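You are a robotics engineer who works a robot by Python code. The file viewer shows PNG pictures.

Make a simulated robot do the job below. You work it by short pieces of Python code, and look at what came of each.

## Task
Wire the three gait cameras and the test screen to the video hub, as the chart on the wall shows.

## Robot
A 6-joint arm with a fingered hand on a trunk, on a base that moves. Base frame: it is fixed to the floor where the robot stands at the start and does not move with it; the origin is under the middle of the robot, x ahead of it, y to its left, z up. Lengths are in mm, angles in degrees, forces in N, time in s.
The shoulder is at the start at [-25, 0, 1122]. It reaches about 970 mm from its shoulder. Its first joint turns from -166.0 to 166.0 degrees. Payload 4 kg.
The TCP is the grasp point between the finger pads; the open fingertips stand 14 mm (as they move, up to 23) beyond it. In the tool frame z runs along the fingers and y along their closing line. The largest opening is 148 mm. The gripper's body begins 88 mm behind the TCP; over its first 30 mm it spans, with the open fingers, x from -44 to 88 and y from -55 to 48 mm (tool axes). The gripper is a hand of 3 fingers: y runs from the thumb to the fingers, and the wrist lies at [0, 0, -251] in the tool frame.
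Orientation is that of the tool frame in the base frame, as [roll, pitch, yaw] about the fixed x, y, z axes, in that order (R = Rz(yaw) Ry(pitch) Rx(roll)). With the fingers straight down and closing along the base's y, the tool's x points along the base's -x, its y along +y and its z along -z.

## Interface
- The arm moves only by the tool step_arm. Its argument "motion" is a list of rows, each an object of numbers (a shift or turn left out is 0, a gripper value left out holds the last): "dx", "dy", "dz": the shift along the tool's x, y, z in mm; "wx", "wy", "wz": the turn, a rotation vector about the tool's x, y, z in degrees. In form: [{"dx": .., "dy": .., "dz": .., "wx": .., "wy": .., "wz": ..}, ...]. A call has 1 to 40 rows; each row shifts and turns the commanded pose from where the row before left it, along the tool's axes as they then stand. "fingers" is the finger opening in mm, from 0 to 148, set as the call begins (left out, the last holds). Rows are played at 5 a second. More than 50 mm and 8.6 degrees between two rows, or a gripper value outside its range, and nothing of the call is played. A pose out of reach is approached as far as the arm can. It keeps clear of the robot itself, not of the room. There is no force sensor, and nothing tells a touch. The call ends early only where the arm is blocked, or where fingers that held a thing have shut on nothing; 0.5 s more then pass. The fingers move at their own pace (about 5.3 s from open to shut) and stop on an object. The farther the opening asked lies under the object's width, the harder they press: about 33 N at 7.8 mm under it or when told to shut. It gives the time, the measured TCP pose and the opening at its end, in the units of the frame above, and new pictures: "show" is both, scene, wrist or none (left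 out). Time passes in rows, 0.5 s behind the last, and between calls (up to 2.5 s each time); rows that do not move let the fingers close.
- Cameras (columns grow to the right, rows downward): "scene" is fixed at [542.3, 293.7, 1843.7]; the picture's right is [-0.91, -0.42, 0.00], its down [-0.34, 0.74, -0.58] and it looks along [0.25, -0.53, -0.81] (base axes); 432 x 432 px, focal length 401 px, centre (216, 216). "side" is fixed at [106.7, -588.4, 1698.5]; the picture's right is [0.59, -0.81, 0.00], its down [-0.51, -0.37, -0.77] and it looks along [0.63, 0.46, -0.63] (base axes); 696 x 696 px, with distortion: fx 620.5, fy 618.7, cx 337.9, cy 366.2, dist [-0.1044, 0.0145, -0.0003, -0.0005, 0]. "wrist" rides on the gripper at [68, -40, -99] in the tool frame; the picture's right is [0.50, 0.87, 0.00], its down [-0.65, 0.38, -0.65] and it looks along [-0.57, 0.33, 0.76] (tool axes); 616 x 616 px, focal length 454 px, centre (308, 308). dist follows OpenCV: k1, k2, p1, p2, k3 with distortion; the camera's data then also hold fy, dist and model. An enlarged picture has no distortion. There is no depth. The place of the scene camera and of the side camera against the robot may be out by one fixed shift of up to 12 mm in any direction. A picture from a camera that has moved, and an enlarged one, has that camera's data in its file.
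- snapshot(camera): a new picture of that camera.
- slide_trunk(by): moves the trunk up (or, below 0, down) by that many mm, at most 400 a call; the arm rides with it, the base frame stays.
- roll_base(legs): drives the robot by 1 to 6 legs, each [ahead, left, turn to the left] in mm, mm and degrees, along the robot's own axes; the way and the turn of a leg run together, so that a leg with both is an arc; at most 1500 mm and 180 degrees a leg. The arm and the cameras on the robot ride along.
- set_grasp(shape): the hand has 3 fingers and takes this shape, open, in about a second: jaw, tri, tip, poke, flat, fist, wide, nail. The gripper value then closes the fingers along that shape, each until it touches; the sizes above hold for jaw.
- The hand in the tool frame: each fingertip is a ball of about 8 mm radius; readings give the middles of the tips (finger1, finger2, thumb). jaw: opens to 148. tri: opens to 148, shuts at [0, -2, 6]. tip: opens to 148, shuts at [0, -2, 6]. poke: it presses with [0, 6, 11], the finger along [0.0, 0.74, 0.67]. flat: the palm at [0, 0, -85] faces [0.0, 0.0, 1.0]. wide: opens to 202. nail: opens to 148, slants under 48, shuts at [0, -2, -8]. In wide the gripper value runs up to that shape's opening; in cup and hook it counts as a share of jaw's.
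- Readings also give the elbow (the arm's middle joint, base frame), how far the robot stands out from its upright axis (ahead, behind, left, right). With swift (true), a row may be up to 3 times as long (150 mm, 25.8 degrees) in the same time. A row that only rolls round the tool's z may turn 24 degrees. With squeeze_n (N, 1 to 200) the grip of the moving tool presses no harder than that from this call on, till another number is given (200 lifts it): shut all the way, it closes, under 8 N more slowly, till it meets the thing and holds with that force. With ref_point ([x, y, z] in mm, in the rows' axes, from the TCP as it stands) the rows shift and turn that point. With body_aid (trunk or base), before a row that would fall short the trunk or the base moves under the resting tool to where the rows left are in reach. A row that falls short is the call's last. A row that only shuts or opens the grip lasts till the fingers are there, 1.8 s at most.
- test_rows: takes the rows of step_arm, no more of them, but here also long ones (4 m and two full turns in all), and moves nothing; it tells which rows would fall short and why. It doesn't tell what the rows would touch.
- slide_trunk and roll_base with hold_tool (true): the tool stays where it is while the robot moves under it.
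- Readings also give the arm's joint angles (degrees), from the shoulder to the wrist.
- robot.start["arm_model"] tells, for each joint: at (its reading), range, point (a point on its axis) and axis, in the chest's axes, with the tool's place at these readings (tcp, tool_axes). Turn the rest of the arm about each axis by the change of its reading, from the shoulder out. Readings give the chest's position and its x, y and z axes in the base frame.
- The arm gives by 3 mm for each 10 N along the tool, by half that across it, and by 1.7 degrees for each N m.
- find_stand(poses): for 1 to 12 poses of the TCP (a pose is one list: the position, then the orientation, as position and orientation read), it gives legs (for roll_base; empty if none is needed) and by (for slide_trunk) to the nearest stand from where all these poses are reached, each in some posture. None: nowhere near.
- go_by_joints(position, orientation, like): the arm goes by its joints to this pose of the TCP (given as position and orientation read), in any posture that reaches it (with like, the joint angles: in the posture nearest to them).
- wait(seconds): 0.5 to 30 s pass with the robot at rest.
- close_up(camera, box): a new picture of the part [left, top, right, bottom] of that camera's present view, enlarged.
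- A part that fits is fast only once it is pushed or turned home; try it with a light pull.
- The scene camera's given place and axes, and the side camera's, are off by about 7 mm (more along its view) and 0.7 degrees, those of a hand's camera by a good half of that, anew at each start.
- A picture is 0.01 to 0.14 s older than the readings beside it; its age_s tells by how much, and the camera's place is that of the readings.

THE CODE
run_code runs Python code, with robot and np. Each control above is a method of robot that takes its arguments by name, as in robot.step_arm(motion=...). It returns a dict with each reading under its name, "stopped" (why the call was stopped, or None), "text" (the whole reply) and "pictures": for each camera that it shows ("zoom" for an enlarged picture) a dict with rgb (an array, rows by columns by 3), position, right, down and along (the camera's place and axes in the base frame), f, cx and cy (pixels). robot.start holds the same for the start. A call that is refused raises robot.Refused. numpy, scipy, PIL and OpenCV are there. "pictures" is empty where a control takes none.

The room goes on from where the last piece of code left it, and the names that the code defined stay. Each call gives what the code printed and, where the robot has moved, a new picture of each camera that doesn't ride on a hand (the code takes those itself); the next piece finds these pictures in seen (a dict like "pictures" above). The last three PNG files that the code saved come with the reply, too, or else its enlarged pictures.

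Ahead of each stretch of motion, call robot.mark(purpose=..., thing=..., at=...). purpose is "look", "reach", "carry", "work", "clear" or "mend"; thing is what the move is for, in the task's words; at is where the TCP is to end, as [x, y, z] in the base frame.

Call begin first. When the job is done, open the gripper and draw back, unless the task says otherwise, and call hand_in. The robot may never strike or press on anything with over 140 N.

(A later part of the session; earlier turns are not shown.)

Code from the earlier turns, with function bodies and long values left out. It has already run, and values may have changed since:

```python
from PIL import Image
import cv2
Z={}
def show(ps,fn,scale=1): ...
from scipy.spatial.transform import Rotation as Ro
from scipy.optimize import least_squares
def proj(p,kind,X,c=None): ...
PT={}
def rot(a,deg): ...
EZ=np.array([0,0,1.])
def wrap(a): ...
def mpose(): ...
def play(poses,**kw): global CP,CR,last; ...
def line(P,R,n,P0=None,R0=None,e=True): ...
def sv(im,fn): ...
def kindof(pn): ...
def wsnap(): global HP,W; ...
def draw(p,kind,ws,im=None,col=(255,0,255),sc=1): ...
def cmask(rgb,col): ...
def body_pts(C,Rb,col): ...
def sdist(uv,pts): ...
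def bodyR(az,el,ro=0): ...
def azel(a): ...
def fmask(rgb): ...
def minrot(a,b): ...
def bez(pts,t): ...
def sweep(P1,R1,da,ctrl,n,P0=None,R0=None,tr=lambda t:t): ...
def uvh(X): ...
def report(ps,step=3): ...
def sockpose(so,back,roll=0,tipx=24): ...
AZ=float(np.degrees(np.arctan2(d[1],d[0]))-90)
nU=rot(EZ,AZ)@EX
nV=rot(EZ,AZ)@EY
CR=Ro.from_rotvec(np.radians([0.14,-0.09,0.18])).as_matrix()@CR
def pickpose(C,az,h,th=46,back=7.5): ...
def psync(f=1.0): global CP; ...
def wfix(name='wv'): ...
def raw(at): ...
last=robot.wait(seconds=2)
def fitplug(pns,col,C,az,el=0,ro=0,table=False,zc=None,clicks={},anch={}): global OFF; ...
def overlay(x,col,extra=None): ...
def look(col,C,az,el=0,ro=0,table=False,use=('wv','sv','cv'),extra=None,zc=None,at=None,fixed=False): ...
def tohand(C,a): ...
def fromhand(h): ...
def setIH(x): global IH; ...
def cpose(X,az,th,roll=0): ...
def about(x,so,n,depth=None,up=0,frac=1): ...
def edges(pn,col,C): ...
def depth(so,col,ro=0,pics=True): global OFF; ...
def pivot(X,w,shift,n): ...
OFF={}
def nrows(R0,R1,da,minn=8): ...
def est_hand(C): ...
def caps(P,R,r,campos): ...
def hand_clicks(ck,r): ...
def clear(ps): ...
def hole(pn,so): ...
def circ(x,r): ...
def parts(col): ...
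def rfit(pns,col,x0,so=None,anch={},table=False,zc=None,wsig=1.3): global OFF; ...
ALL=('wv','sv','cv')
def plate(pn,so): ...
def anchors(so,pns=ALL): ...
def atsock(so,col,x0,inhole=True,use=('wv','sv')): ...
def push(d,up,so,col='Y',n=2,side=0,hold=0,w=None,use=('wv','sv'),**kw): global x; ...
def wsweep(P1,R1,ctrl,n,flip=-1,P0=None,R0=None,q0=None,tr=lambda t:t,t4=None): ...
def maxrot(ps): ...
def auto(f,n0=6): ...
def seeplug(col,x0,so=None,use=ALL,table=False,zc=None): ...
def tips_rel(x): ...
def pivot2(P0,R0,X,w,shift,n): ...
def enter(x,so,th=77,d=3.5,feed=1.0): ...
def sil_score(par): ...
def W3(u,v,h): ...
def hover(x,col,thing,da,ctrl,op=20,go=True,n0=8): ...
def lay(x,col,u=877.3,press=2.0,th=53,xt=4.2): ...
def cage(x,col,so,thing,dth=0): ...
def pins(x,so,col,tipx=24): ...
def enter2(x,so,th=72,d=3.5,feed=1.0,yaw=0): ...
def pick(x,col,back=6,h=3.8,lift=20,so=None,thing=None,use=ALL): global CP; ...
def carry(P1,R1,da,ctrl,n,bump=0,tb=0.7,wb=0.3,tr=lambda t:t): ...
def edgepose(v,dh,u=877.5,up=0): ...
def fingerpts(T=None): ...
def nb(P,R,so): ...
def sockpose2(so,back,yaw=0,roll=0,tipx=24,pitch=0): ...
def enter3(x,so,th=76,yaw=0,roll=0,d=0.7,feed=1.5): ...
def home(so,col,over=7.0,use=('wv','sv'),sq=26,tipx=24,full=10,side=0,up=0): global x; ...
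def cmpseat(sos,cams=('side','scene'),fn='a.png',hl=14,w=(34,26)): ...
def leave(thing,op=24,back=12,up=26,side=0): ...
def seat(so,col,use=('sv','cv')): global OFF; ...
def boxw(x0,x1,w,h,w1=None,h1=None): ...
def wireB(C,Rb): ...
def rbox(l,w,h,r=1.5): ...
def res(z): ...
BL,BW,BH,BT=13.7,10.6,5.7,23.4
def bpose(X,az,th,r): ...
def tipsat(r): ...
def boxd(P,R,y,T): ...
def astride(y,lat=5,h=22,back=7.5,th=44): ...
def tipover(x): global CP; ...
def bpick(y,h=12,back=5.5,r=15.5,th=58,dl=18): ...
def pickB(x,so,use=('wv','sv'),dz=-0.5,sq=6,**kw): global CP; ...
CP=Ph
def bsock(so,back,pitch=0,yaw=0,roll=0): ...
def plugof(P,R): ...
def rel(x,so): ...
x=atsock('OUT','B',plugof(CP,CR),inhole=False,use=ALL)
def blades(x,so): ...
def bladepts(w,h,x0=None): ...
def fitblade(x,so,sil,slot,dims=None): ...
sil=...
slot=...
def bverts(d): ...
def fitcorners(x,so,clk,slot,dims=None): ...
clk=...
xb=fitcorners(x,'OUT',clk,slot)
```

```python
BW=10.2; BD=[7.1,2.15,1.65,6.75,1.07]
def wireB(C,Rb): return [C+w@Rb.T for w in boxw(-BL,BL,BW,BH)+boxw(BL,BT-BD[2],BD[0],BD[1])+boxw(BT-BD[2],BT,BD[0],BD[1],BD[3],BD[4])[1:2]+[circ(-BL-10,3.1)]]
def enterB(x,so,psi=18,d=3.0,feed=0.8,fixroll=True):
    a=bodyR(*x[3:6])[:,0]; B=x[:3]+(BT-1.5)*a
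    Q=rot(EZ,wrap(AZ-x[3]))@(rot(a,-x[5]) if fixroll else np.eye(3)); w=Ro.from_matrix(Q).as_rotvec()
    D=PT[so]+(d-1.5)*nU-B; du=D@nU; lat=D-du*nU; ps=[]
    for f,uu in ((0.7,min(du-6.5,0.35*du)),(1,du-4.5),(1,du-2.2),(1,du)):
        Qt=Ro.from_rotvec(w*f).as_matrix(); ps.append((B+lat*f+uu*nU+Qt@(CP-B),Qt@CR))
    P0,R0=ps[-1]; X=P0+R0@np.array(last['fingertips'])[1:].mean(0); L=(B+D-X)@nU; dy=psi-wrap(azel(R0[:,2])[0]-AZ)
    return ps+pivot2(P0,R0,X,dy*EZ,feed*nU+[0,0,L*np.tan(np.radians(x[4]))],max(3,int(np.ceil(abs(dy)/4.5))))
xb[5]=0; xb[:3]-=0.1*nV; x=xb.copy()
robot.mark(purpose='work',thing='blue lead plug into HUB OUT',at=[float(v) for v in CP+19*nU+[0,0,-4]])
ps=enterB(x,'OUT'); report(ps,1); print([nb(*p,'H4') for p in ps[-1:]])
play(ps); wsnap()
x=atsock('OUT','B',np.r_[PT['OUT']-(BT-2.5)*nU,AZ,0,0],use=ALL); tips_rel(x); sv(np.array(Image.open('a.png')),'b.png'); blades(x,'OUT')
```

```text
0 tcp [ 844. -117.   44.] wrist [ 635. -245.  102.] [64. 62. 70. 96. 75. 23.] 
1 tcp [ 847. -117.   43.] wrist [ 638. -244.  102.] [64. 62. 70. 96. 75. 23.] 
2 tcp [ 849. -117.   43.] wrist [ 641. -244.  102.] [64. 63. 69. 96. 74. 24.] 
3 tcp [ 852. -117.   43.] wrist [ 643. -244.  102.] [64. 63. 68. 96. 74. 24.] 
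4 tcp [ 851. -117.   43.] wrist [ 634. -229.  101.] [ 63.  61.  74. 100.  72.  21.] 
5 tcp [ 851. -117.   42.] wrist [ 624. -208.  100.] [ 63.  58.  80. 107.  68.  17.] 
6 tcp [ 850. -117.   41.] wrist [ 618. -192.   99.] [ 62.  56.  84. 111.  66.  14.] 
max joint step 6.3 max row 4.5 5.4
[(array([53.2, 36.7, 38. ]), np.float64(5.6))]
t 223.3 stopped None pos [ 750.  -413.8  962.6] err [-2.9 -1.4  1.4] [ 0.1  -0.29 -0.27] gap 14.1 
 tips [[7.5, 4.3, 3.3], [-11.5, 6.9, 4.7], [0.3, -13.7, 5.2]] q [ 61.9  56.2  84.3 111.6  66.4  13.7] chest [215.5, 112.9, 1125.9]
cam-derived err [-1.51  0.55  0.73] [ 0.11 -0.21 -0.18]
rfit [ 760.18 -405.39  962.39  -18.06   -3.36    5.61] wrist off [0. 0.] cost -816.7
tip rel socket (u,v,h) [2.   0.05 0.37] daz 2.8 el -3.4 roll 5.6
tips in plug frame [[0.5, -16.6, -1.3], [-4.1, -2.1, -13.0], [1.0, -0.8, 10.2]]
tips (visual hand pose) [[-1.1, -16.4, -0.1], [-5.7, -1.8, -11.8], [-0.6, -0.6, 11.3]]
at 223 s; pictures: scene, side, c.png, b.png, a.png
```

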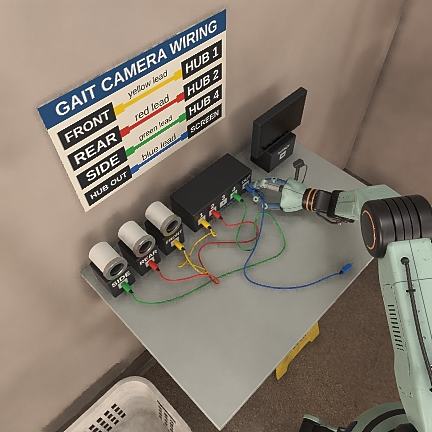

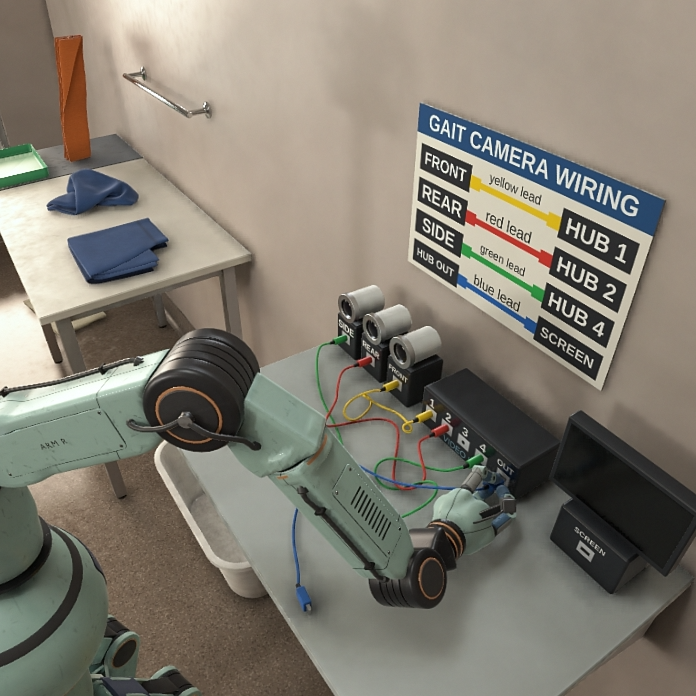

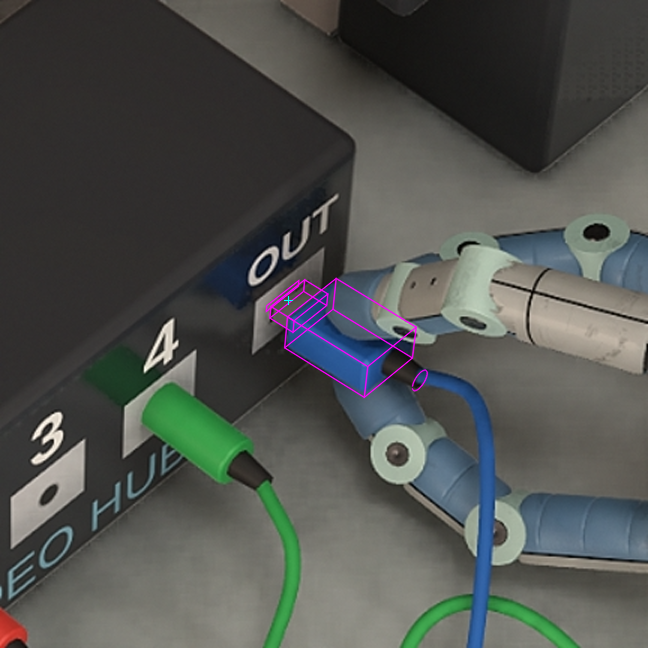

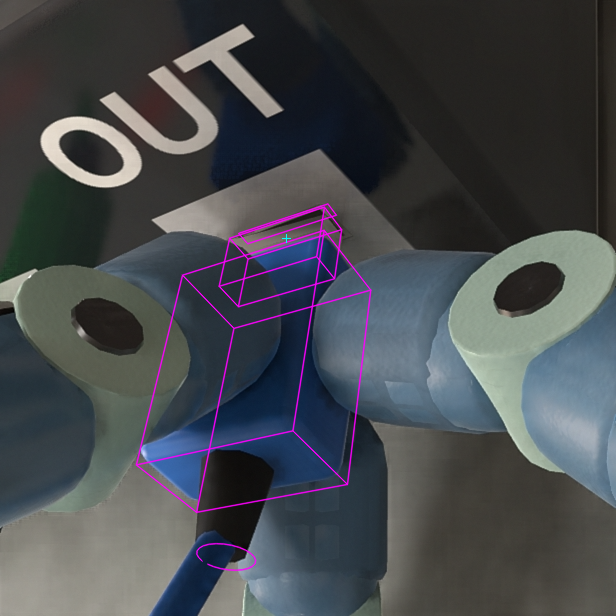

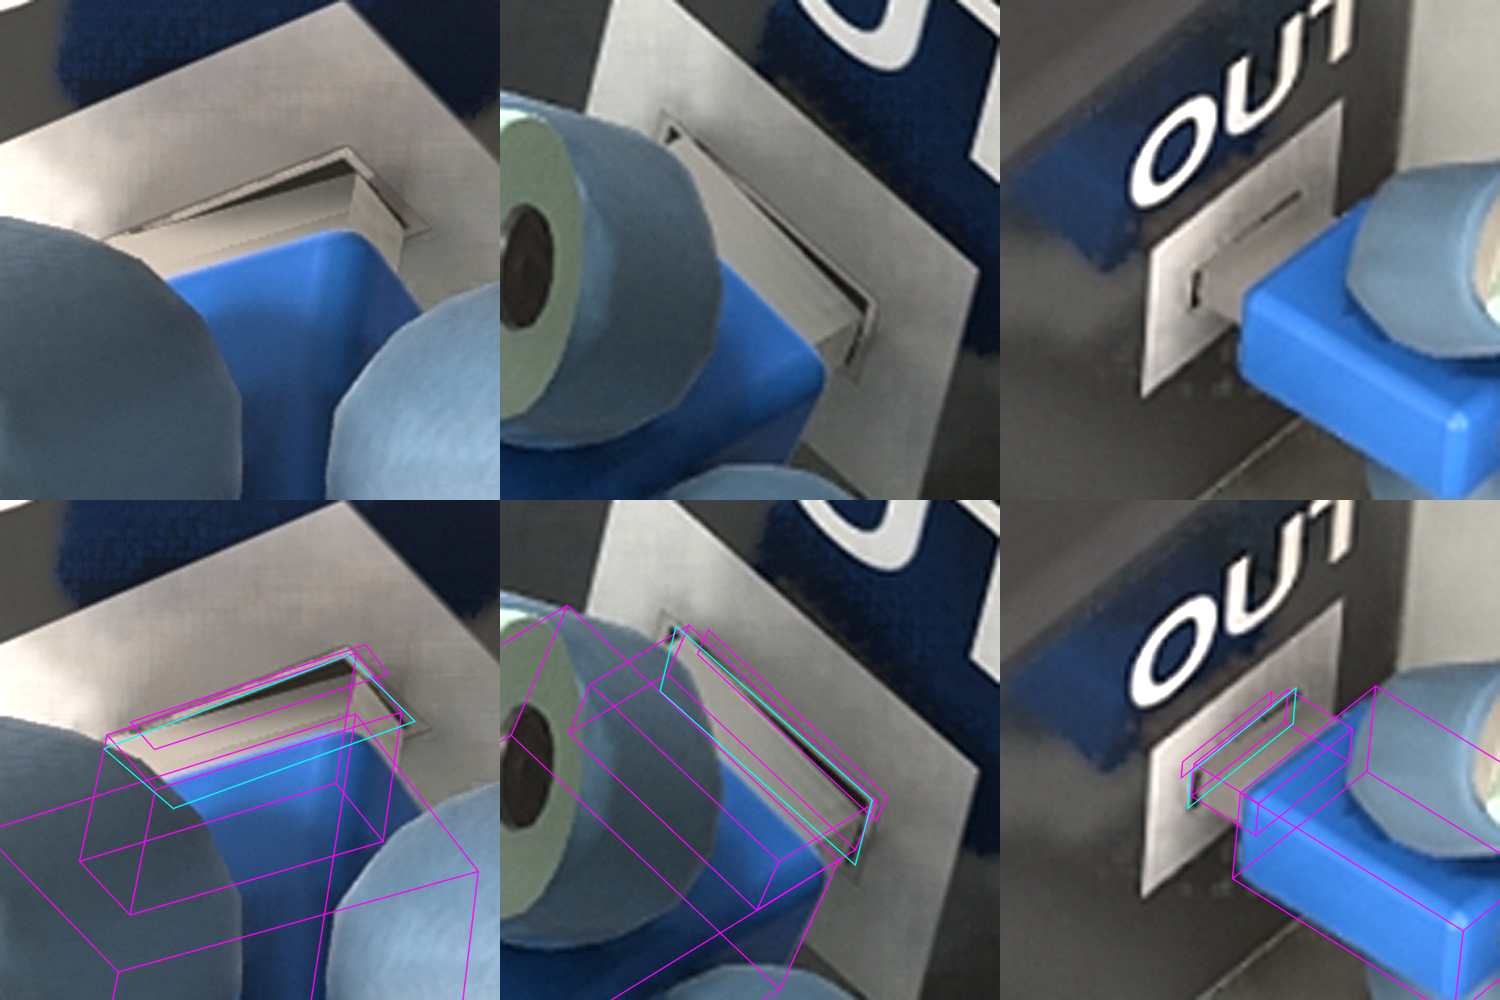

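```python
def slotb(so): return {pn:proj(Z['q'+pn],kindof(pn),PT[so]+boxw(0,0,7.5,2.7)[0][:4]@rot(EZ,AZ).T)+b for pn,b in (('wv',(-4,4)),('sv',(-4,1)),('cv',(3,2)))}
clk={'wv':dict(A=(357,176),D=(402,224)),'sv':dict(A=(358,310),E=(182,133)),'cv':dict(E=(203,265),G=(203,305))}
xb=fitcorners(x,'OUT',clk,slotb('OUT'),dims=BD)
```

```text
dims [7.1  2.15 1.65 6.75 1.07] res [-1. -5. -2.  6.  7.  2. -2.  1.  0.  3. -3. -4.]
tip rel socket (u,v,h) [ 1.29 -0.17  0.29] daz 2.1 el -3.2 roll 5.9
at 223 s; pictures: b.png
```

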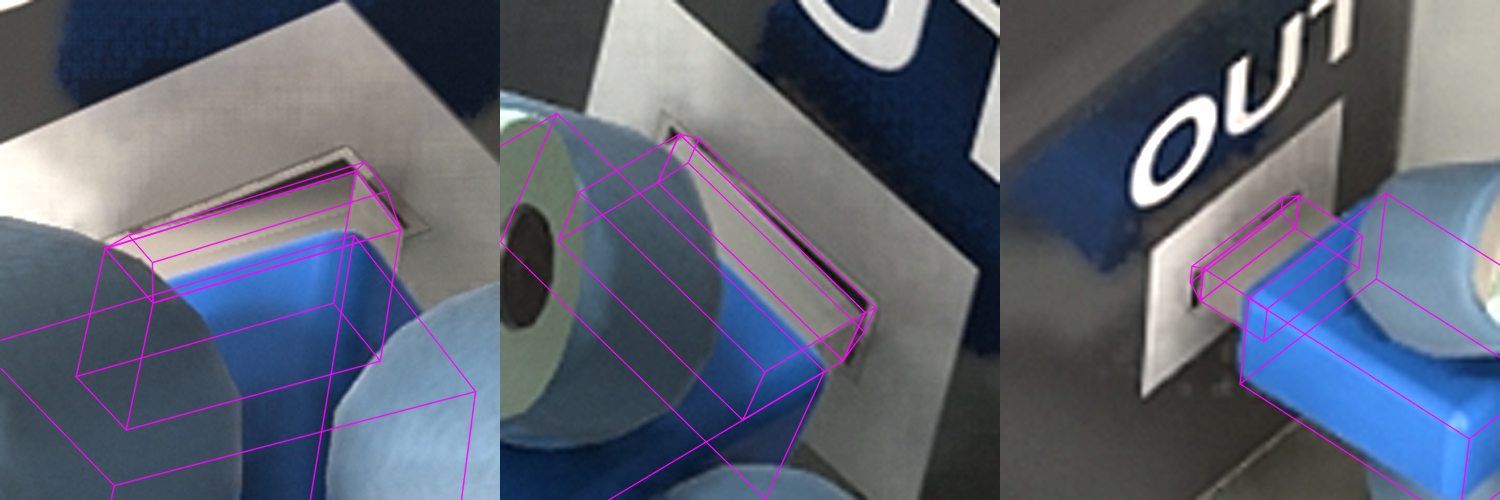

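```python
x=xb.copy(); X=PT['OUT']+[0,0,1.0]
ps=pivot(X,-6.5*nU-2.2*EZ,1.5*nU+[0,0,-1.4],3); print(nb(*ps[-1],'H4'),np.round(azel(ps[-1][1][:,2])))
play(ps); wsnap()
x=atsock('OUT','B',np.r_[PT['OUT']-(BT-3)*nU,AZ,0,0],use=ALL); tips_rel(x); sv(np.array(Image.open('a.png')),'b.png'); blades(x,'OUT')
```

```text
(array([51. , 37.8, 35.6]), np.float64(5.5)) [ -7. -15.]
t 224.4 stopped None pos [ 753.  -411.7  962.1] err [-1.3  0.1  1.2] [-0.03 -0.23 -0.1 ] gap 13.9 
 tips [[8.6, 3.9, 3.5], [-13.2, 5.9, 4.4], [0.3, -13.7, 5.2]] q [ 60.8  54.   87.8 115.2  62.8   5.6] chest [215.2, 112.9, 1125.9]
cam-derived err [-3.12  1.14 -0.61] [-0.03 -0.22 -0.07]
rfit [ 760.81 -404.89  961.26  -19.19    0.28    2.79] wrist off [0. 0.] cost -784.6
tip rel socket (u,v,h) [2.47 0.28 0.73] daz 1.7 el 0.3 roll 2.8
tips in plug frame [[1.7, -17.1, 0.4], [-4.6, -0.7, -12.7], [2.7, -0.1, 9.9]]
tips (visual hand pose) [[-0.1, -16.9, 0.6], [-6.4, -0.5, -12.5], [1.0, 0.2, 10.1]]
at 224 s; pictures: scene, side, c.png, b.png, a.png
```

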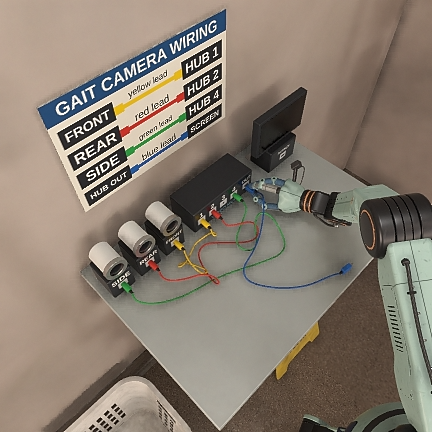

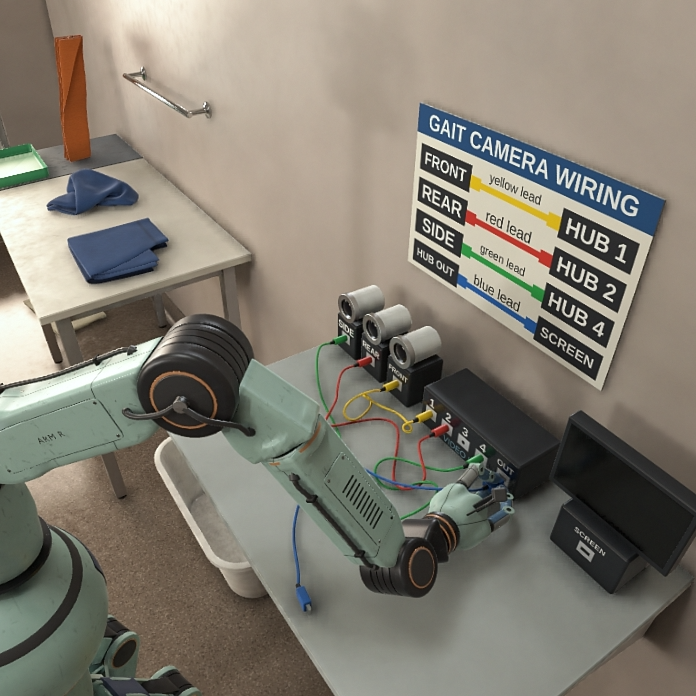

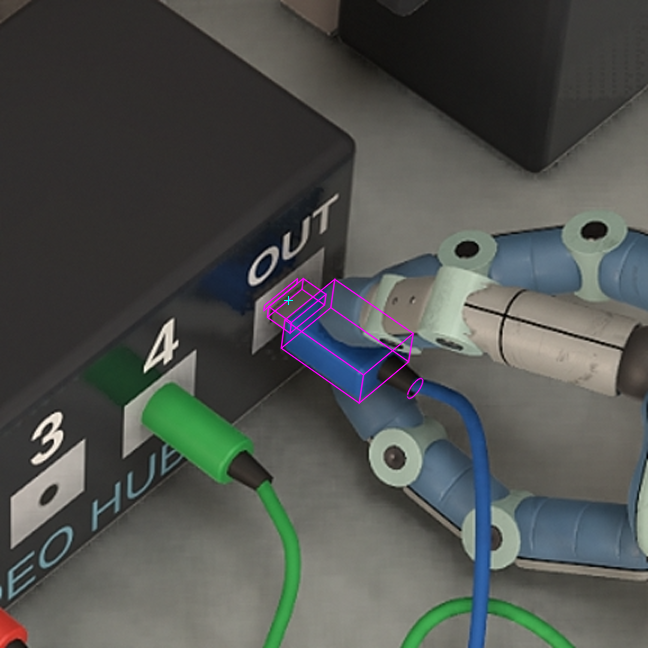

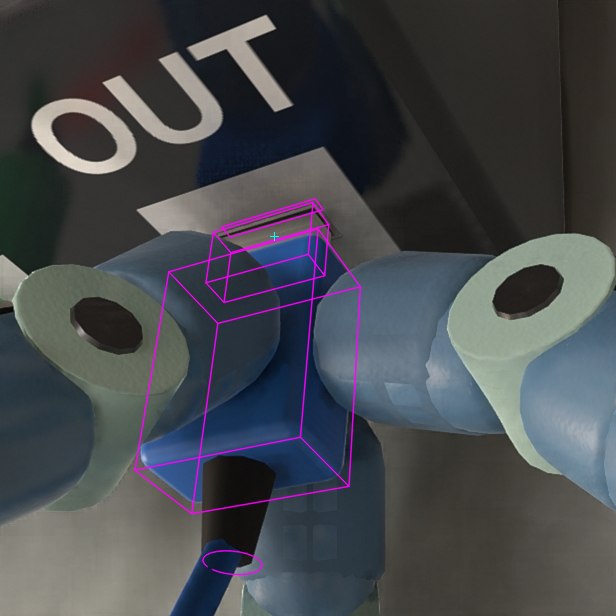

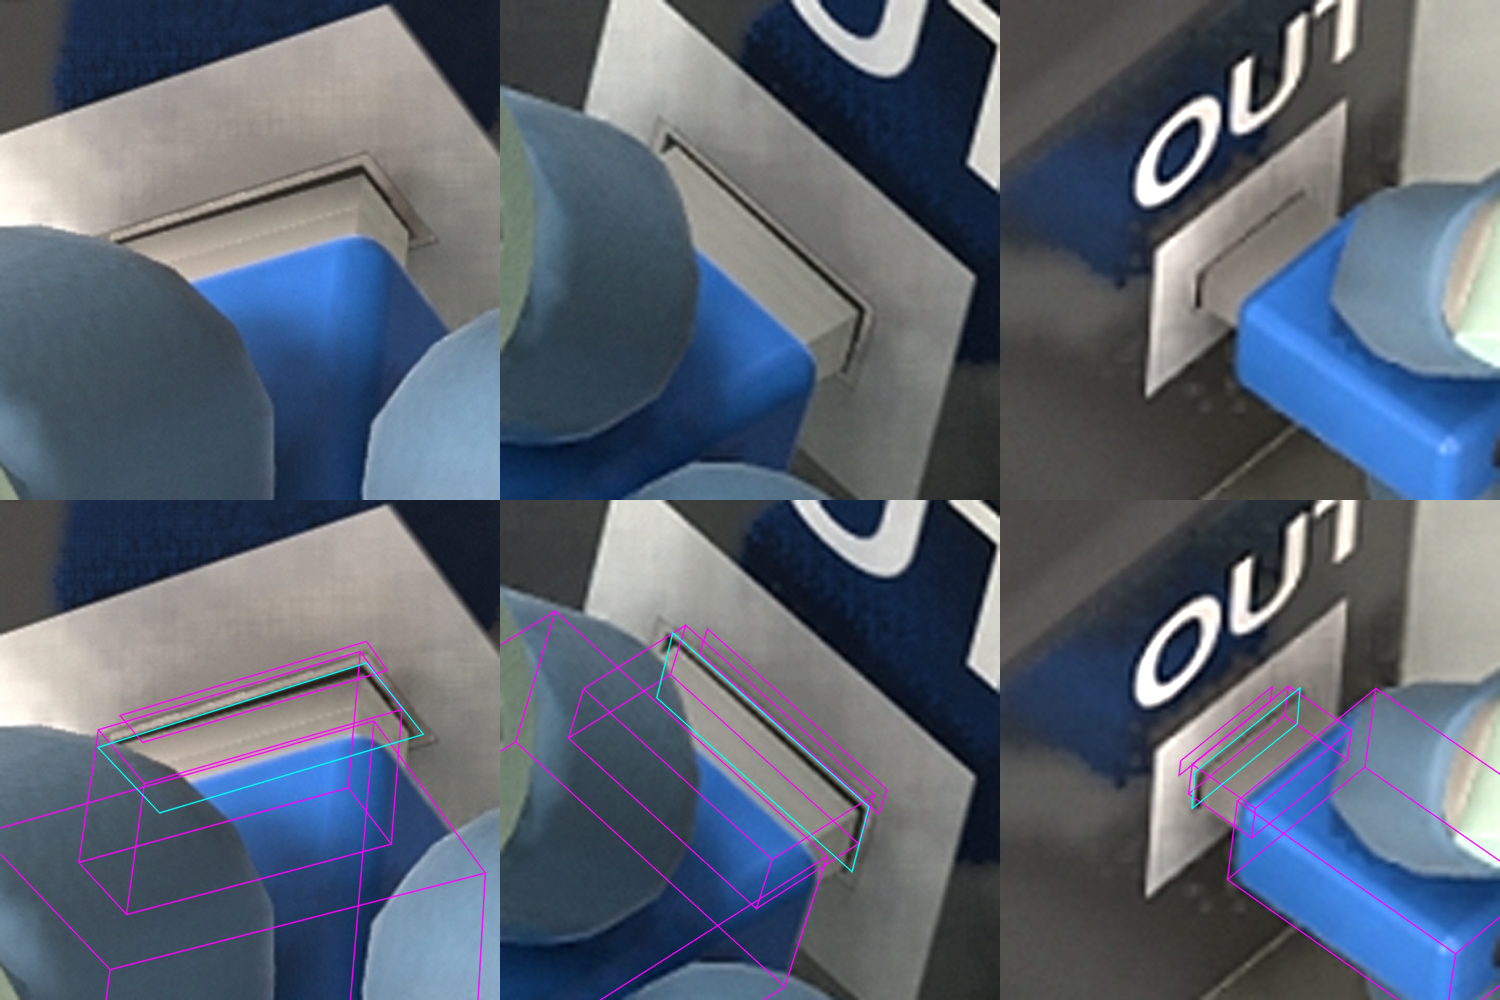

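```python
setIH(x); wa=Z['wv']
play([(CP,CR)]+line(CP+14.5*nU,CR,4),fingers=0,squeeze_n=30); wsnap()
x=atsock('OUT','B',np.r_[PT['OUT']-(BT-8)*nU,AZ,0,0],use=ALL); tips_rel(x); show([wa,np.array(Image.open('a.png'))],'b.png'); blades(x,'OUT')
```

```text
IH [-5.7 -5.4  5.4] [ 0.317 -0.119  0.941]
t 226.1 stopped None pos [ 759.8 -415.9  962.1] err [-8.   1.1  1.2] [ 0.07 -0.22  0.  ] gap 15.7 
 tips [[5.3, 1.5, 0.6], [-10.3, 7.8, 4.4], [0.4, -11.8, 2.8]] q [ 60.3  54.8  85.5 114.7  61.9   7.2] chest [214.9, 114.2, 1126.5]
cam-derived err [-9.43  0.97  2.59] [ 0.19 -0.21  0.01]
rfit [ 766.59 -407.27  961.57  -17.33   -0.65    0.91] wrist off [0. 0.] cost -705.2
tip rel socket (u,v,h) [8.68 0.88 0.67] daz 3.6 el -0.6 roll 0.9
tips in plug frame [[6.0, -14.0, 0.7], [4.4, -3.9, -13.2], [8.3, -2.4, 8.8]]
tips (visual hand pose) [[-1.5, -14.0, 1.3], [-3.1, -3.9, -12.6], [0.8, -2.4, 9.4]]
at 226 s; pictures: scene, side, c.png, b.png, a.png
```

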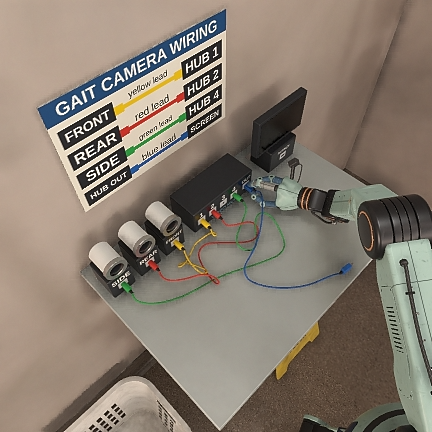

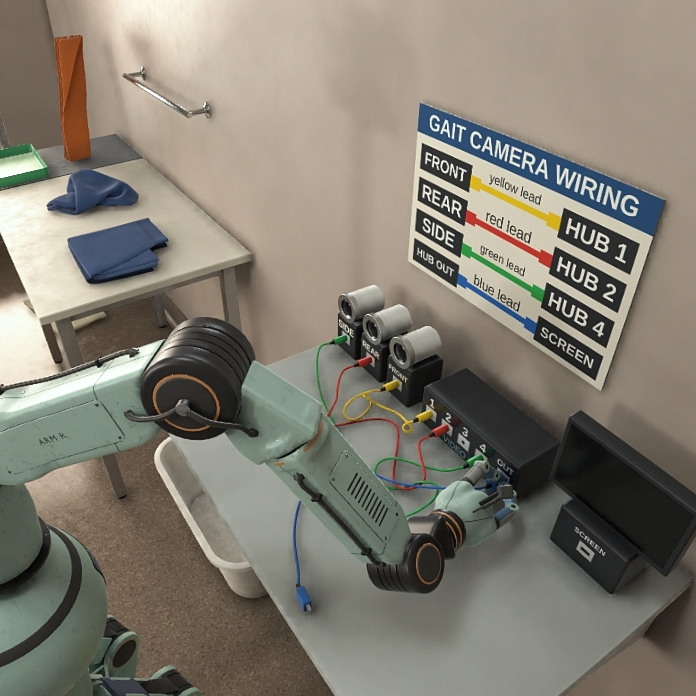

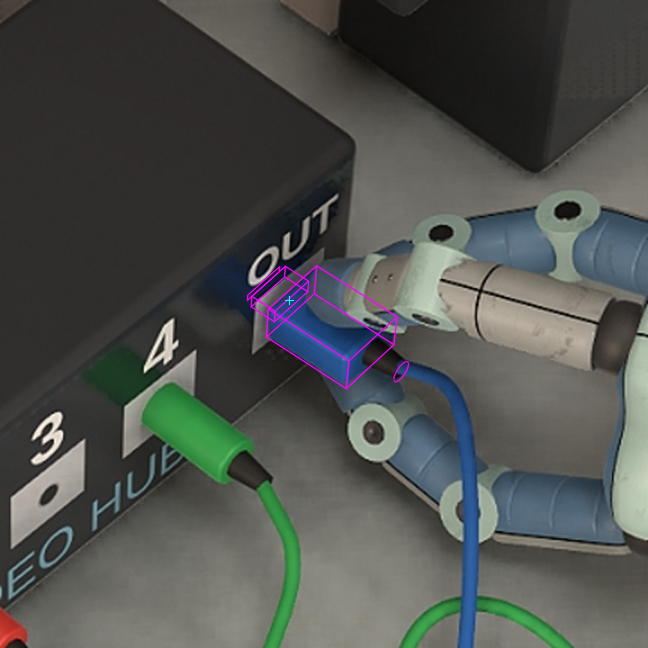

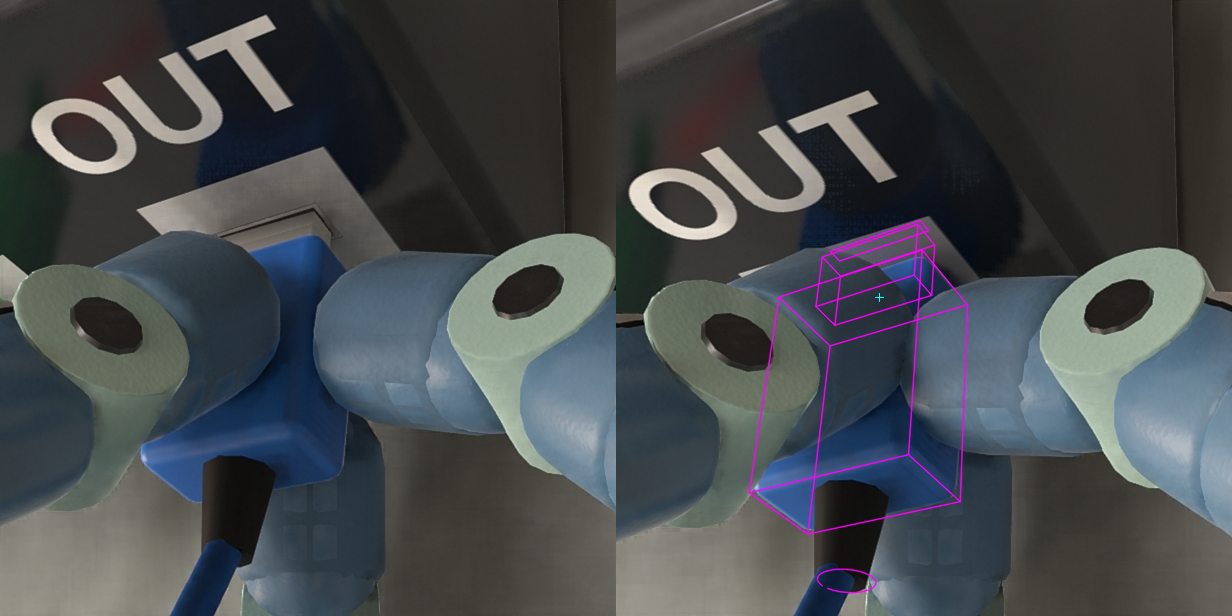

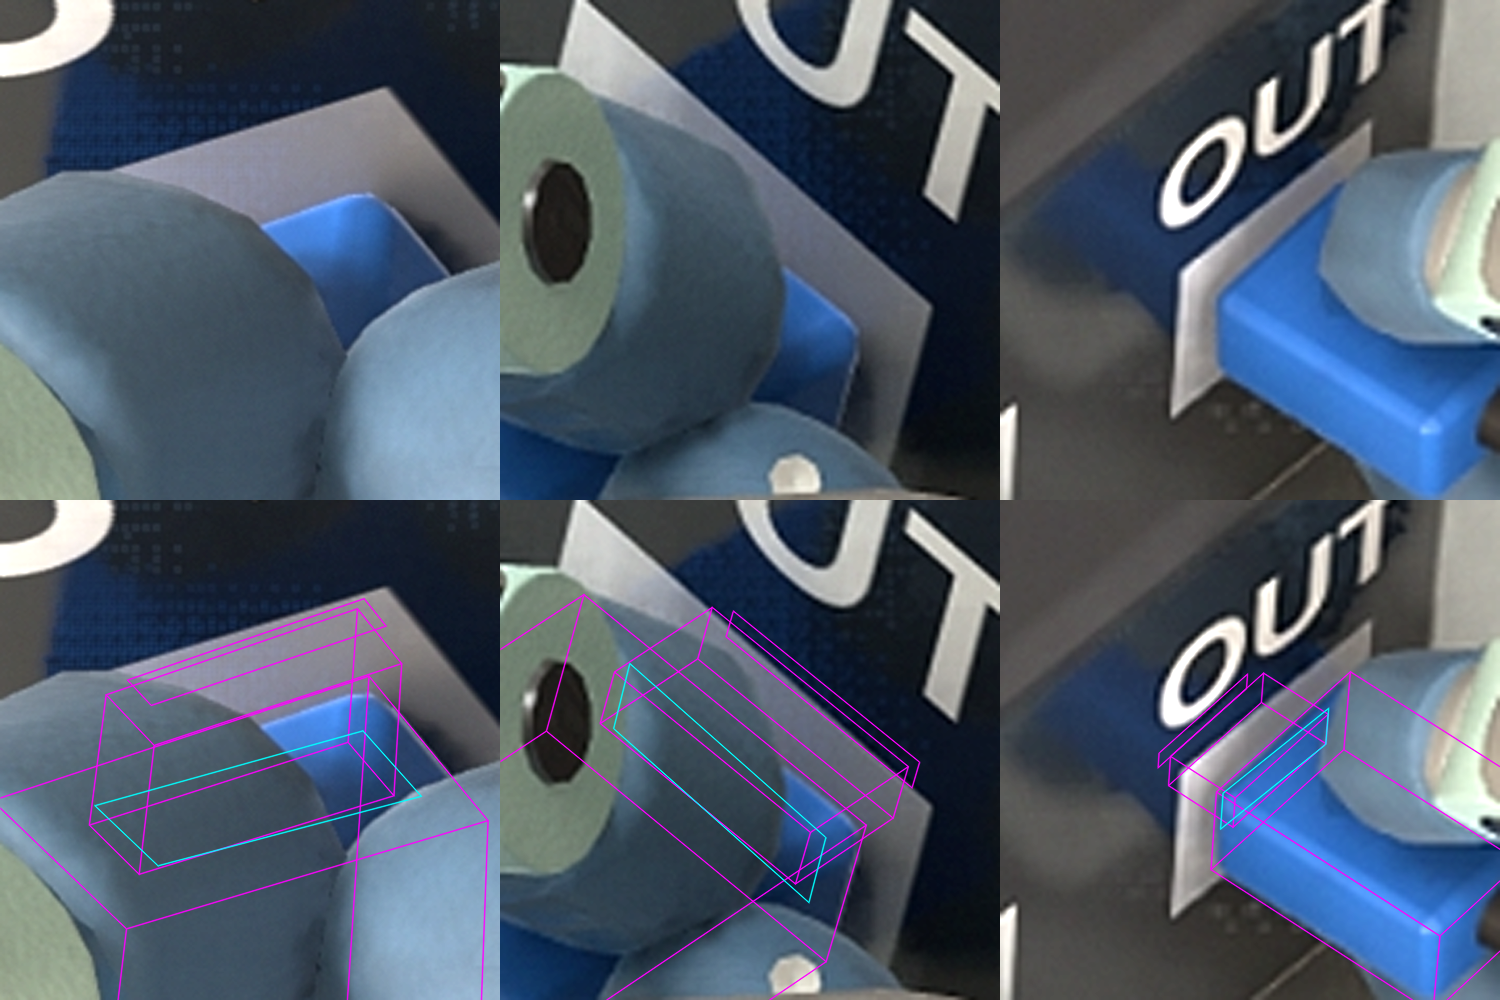

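```python
wa=Z['wv']; ca=Z['cv']
play(pivot(PT['OUT'],-3*EZ,1.5*nU+0.8*nV+[0,0,0.4],2)); wsnap()
x=atsock('OUT','B',np.r_[PT['OUT']-(BT-9)*nU,AZ,0,0],use=ALL); tips_rel(x); show([wa,Z['wv']],'b.png'); show([ca['rgb'][120:320,130:330],Z['cv']['rgb'][120:320,130:330]],'c.png',3.4); blades(x,'OUT')
```

```text
t 227.0 stopped None pos [ 760.2 -415.3  962.1] err [-9.1  0.8  0.8] [-0.13  0.13 -0.09] gap 15.9 
 tips [[5.3, 1.5, 0.6], [-10.3, 7.8, 4.4], [-0.8, -11.1, 3.7]] q [ 59.4  53.4  88.4 118.9  60.1   4.7] chest [214.8, 114.0, 1126.5]
cam-derived err [-9.42  1.2   1.44] [-0.05  0.08 -0.05]
rfit [ 767.27 -406.61  961.69  -20.07   -0.71   -1.06] wrist off [0.8 0.1] cost -562.1
tip rel socket (u,v,h) [9.12 0.63 0.76] daz 0.8 el -0.7 roll -1.1
tips in plug frame [[7.0, -13.3, 0.6], [5.5, -2.8, -13.0], [9.8, -1.2, 7.7]]
tips (visual hand pose) [[-0.9, -13.5, 0.7], [-2.4, -3.0, -12.9], [1.9, -1.4, 7.8]]
at 227 s; pictures: scene, side, b.png, c.png, a.png
```

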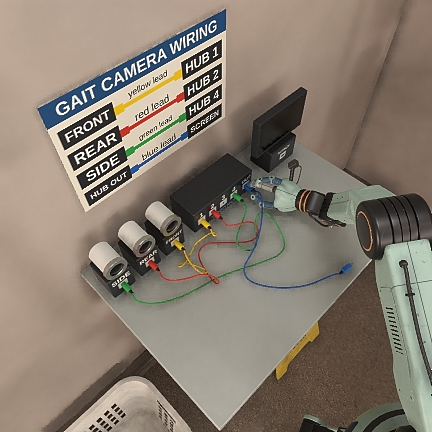

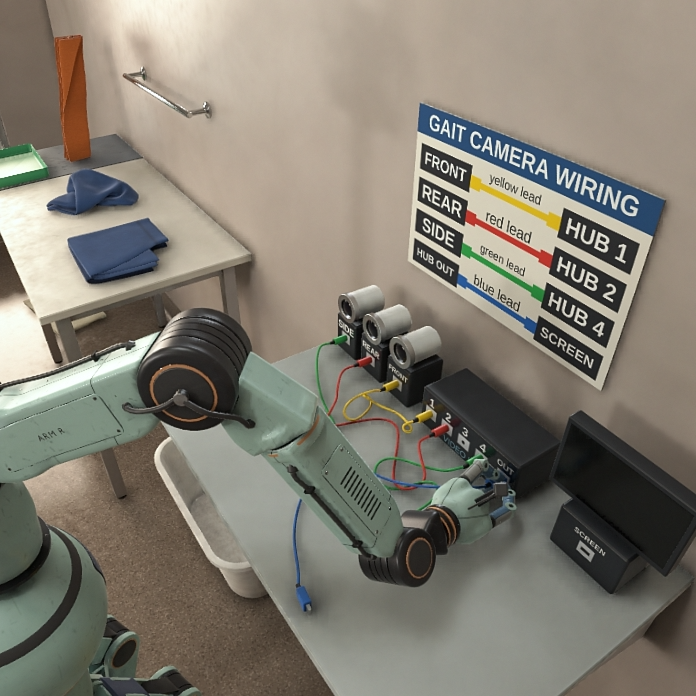

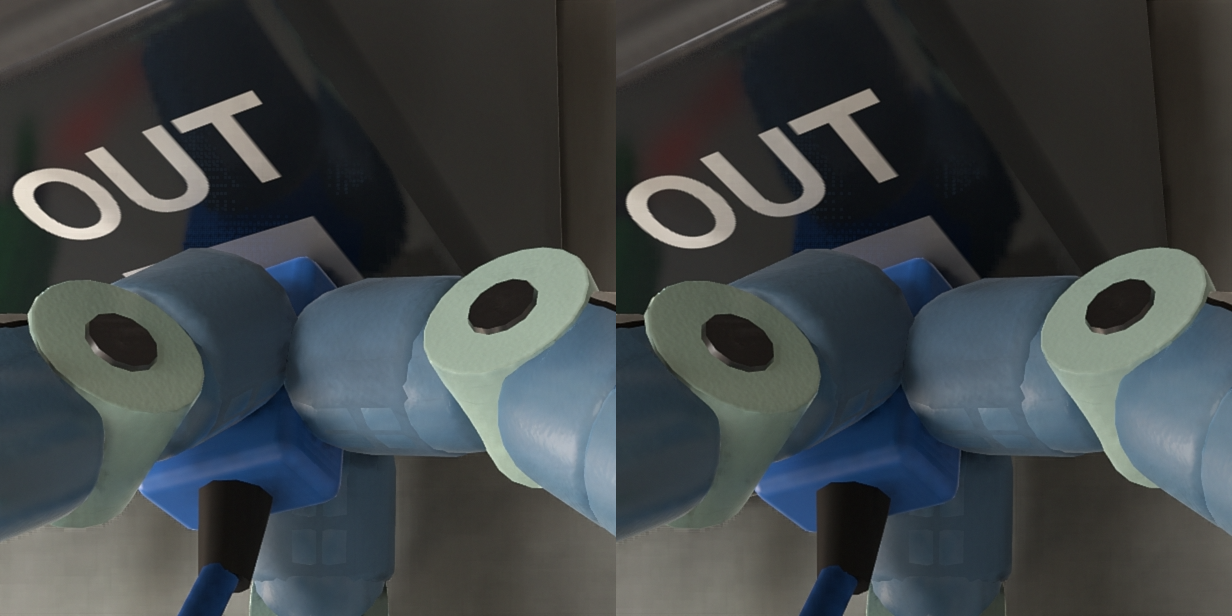

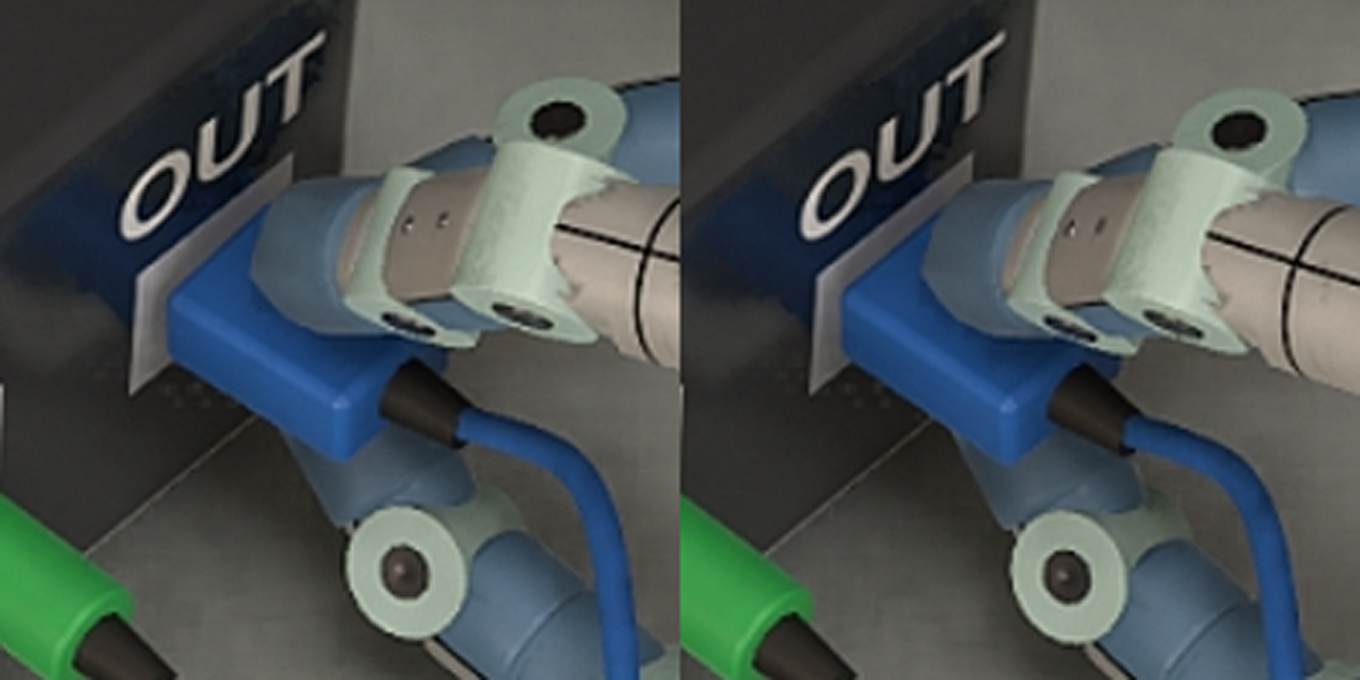

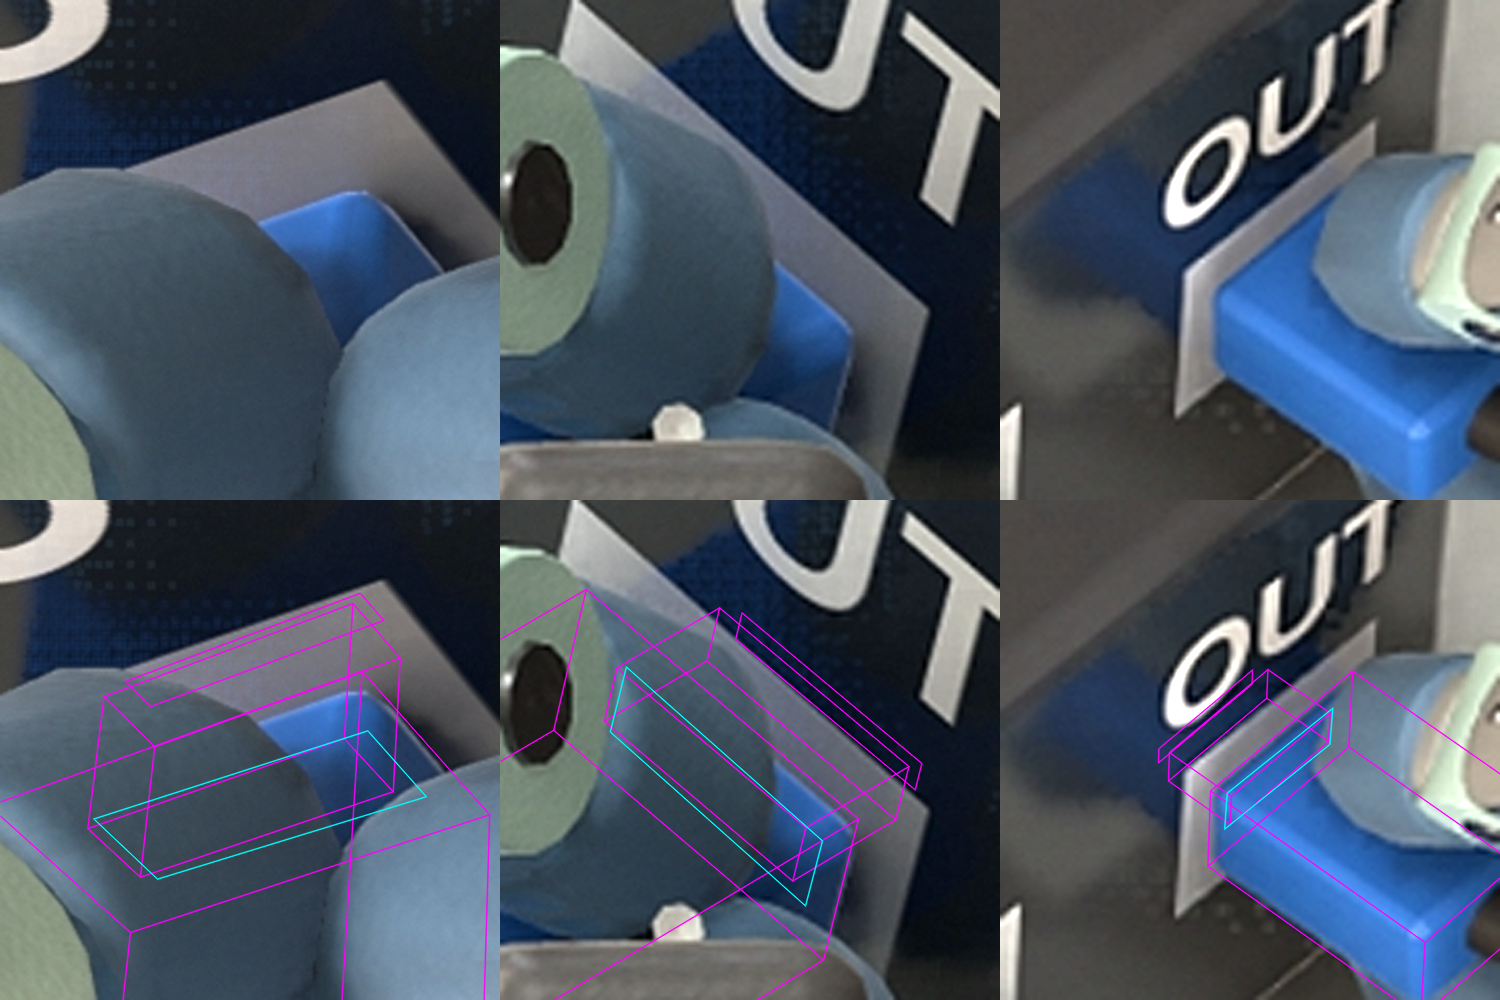

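```python
wa=Z['wv']; ca=Z['cv']
play(line(CP-9.8*nU-1.5*nV+[0,0,0.6],CR,2)); wsnap()
x=atsock('OUT','B',x,use=ALL); tips_rel(x); show([wa,Z['wv']],'b.png'); show([ca['rgb'][120:320,130:330],Z['cv']['rgb'][120:320,130:330]],'c.png',3.4)
print('hand lead',(mpose()[0]-CP)@nU,(HP[0]-CP)@nU)
```

```text
t 227.9 stopped None pos [ 760.3 -414.6  963.2] err [ 0.7 -0.6  1.3] [-0.23  0.13 -0.09] gap 15.6 
 tips [[5.3, 1.5, 0.6], [-10.3, 7.8, 4.4], [0.5, -12.1, 3.5]] q [ 59.6  53.1  89.  119.   60.5   4.3] chest [216.1, 113.5, 1126.7]
cam-derived err [-0.97 -1.29  2.43] [-0.08  0.01  0.05]
rfit [ 767.23 -406.56  961.72  -20.25   -0.81   -0.08] wrist off [0. 0.] cost -543.0
tip rel socket (u,v,h) [9.07 0.58 0.75] daz 0.6 el -0.8 roll -0.1
tips in plug frame [[-2.7, -14.7, 1.2], [-4.2, -4.4, -12.5], [0.3, -3.1, 9.7]]
tips (visual hand pose) [[-3.4, -14.9, 2.2], [-5.0, -4.6, -11.6], [-0.4, -3.2, 10.6]]
hand lead 0.8662994181432452 -0.444782544715125
at 228 s; pictures: scene, side, a.png, b.png, c.png
```

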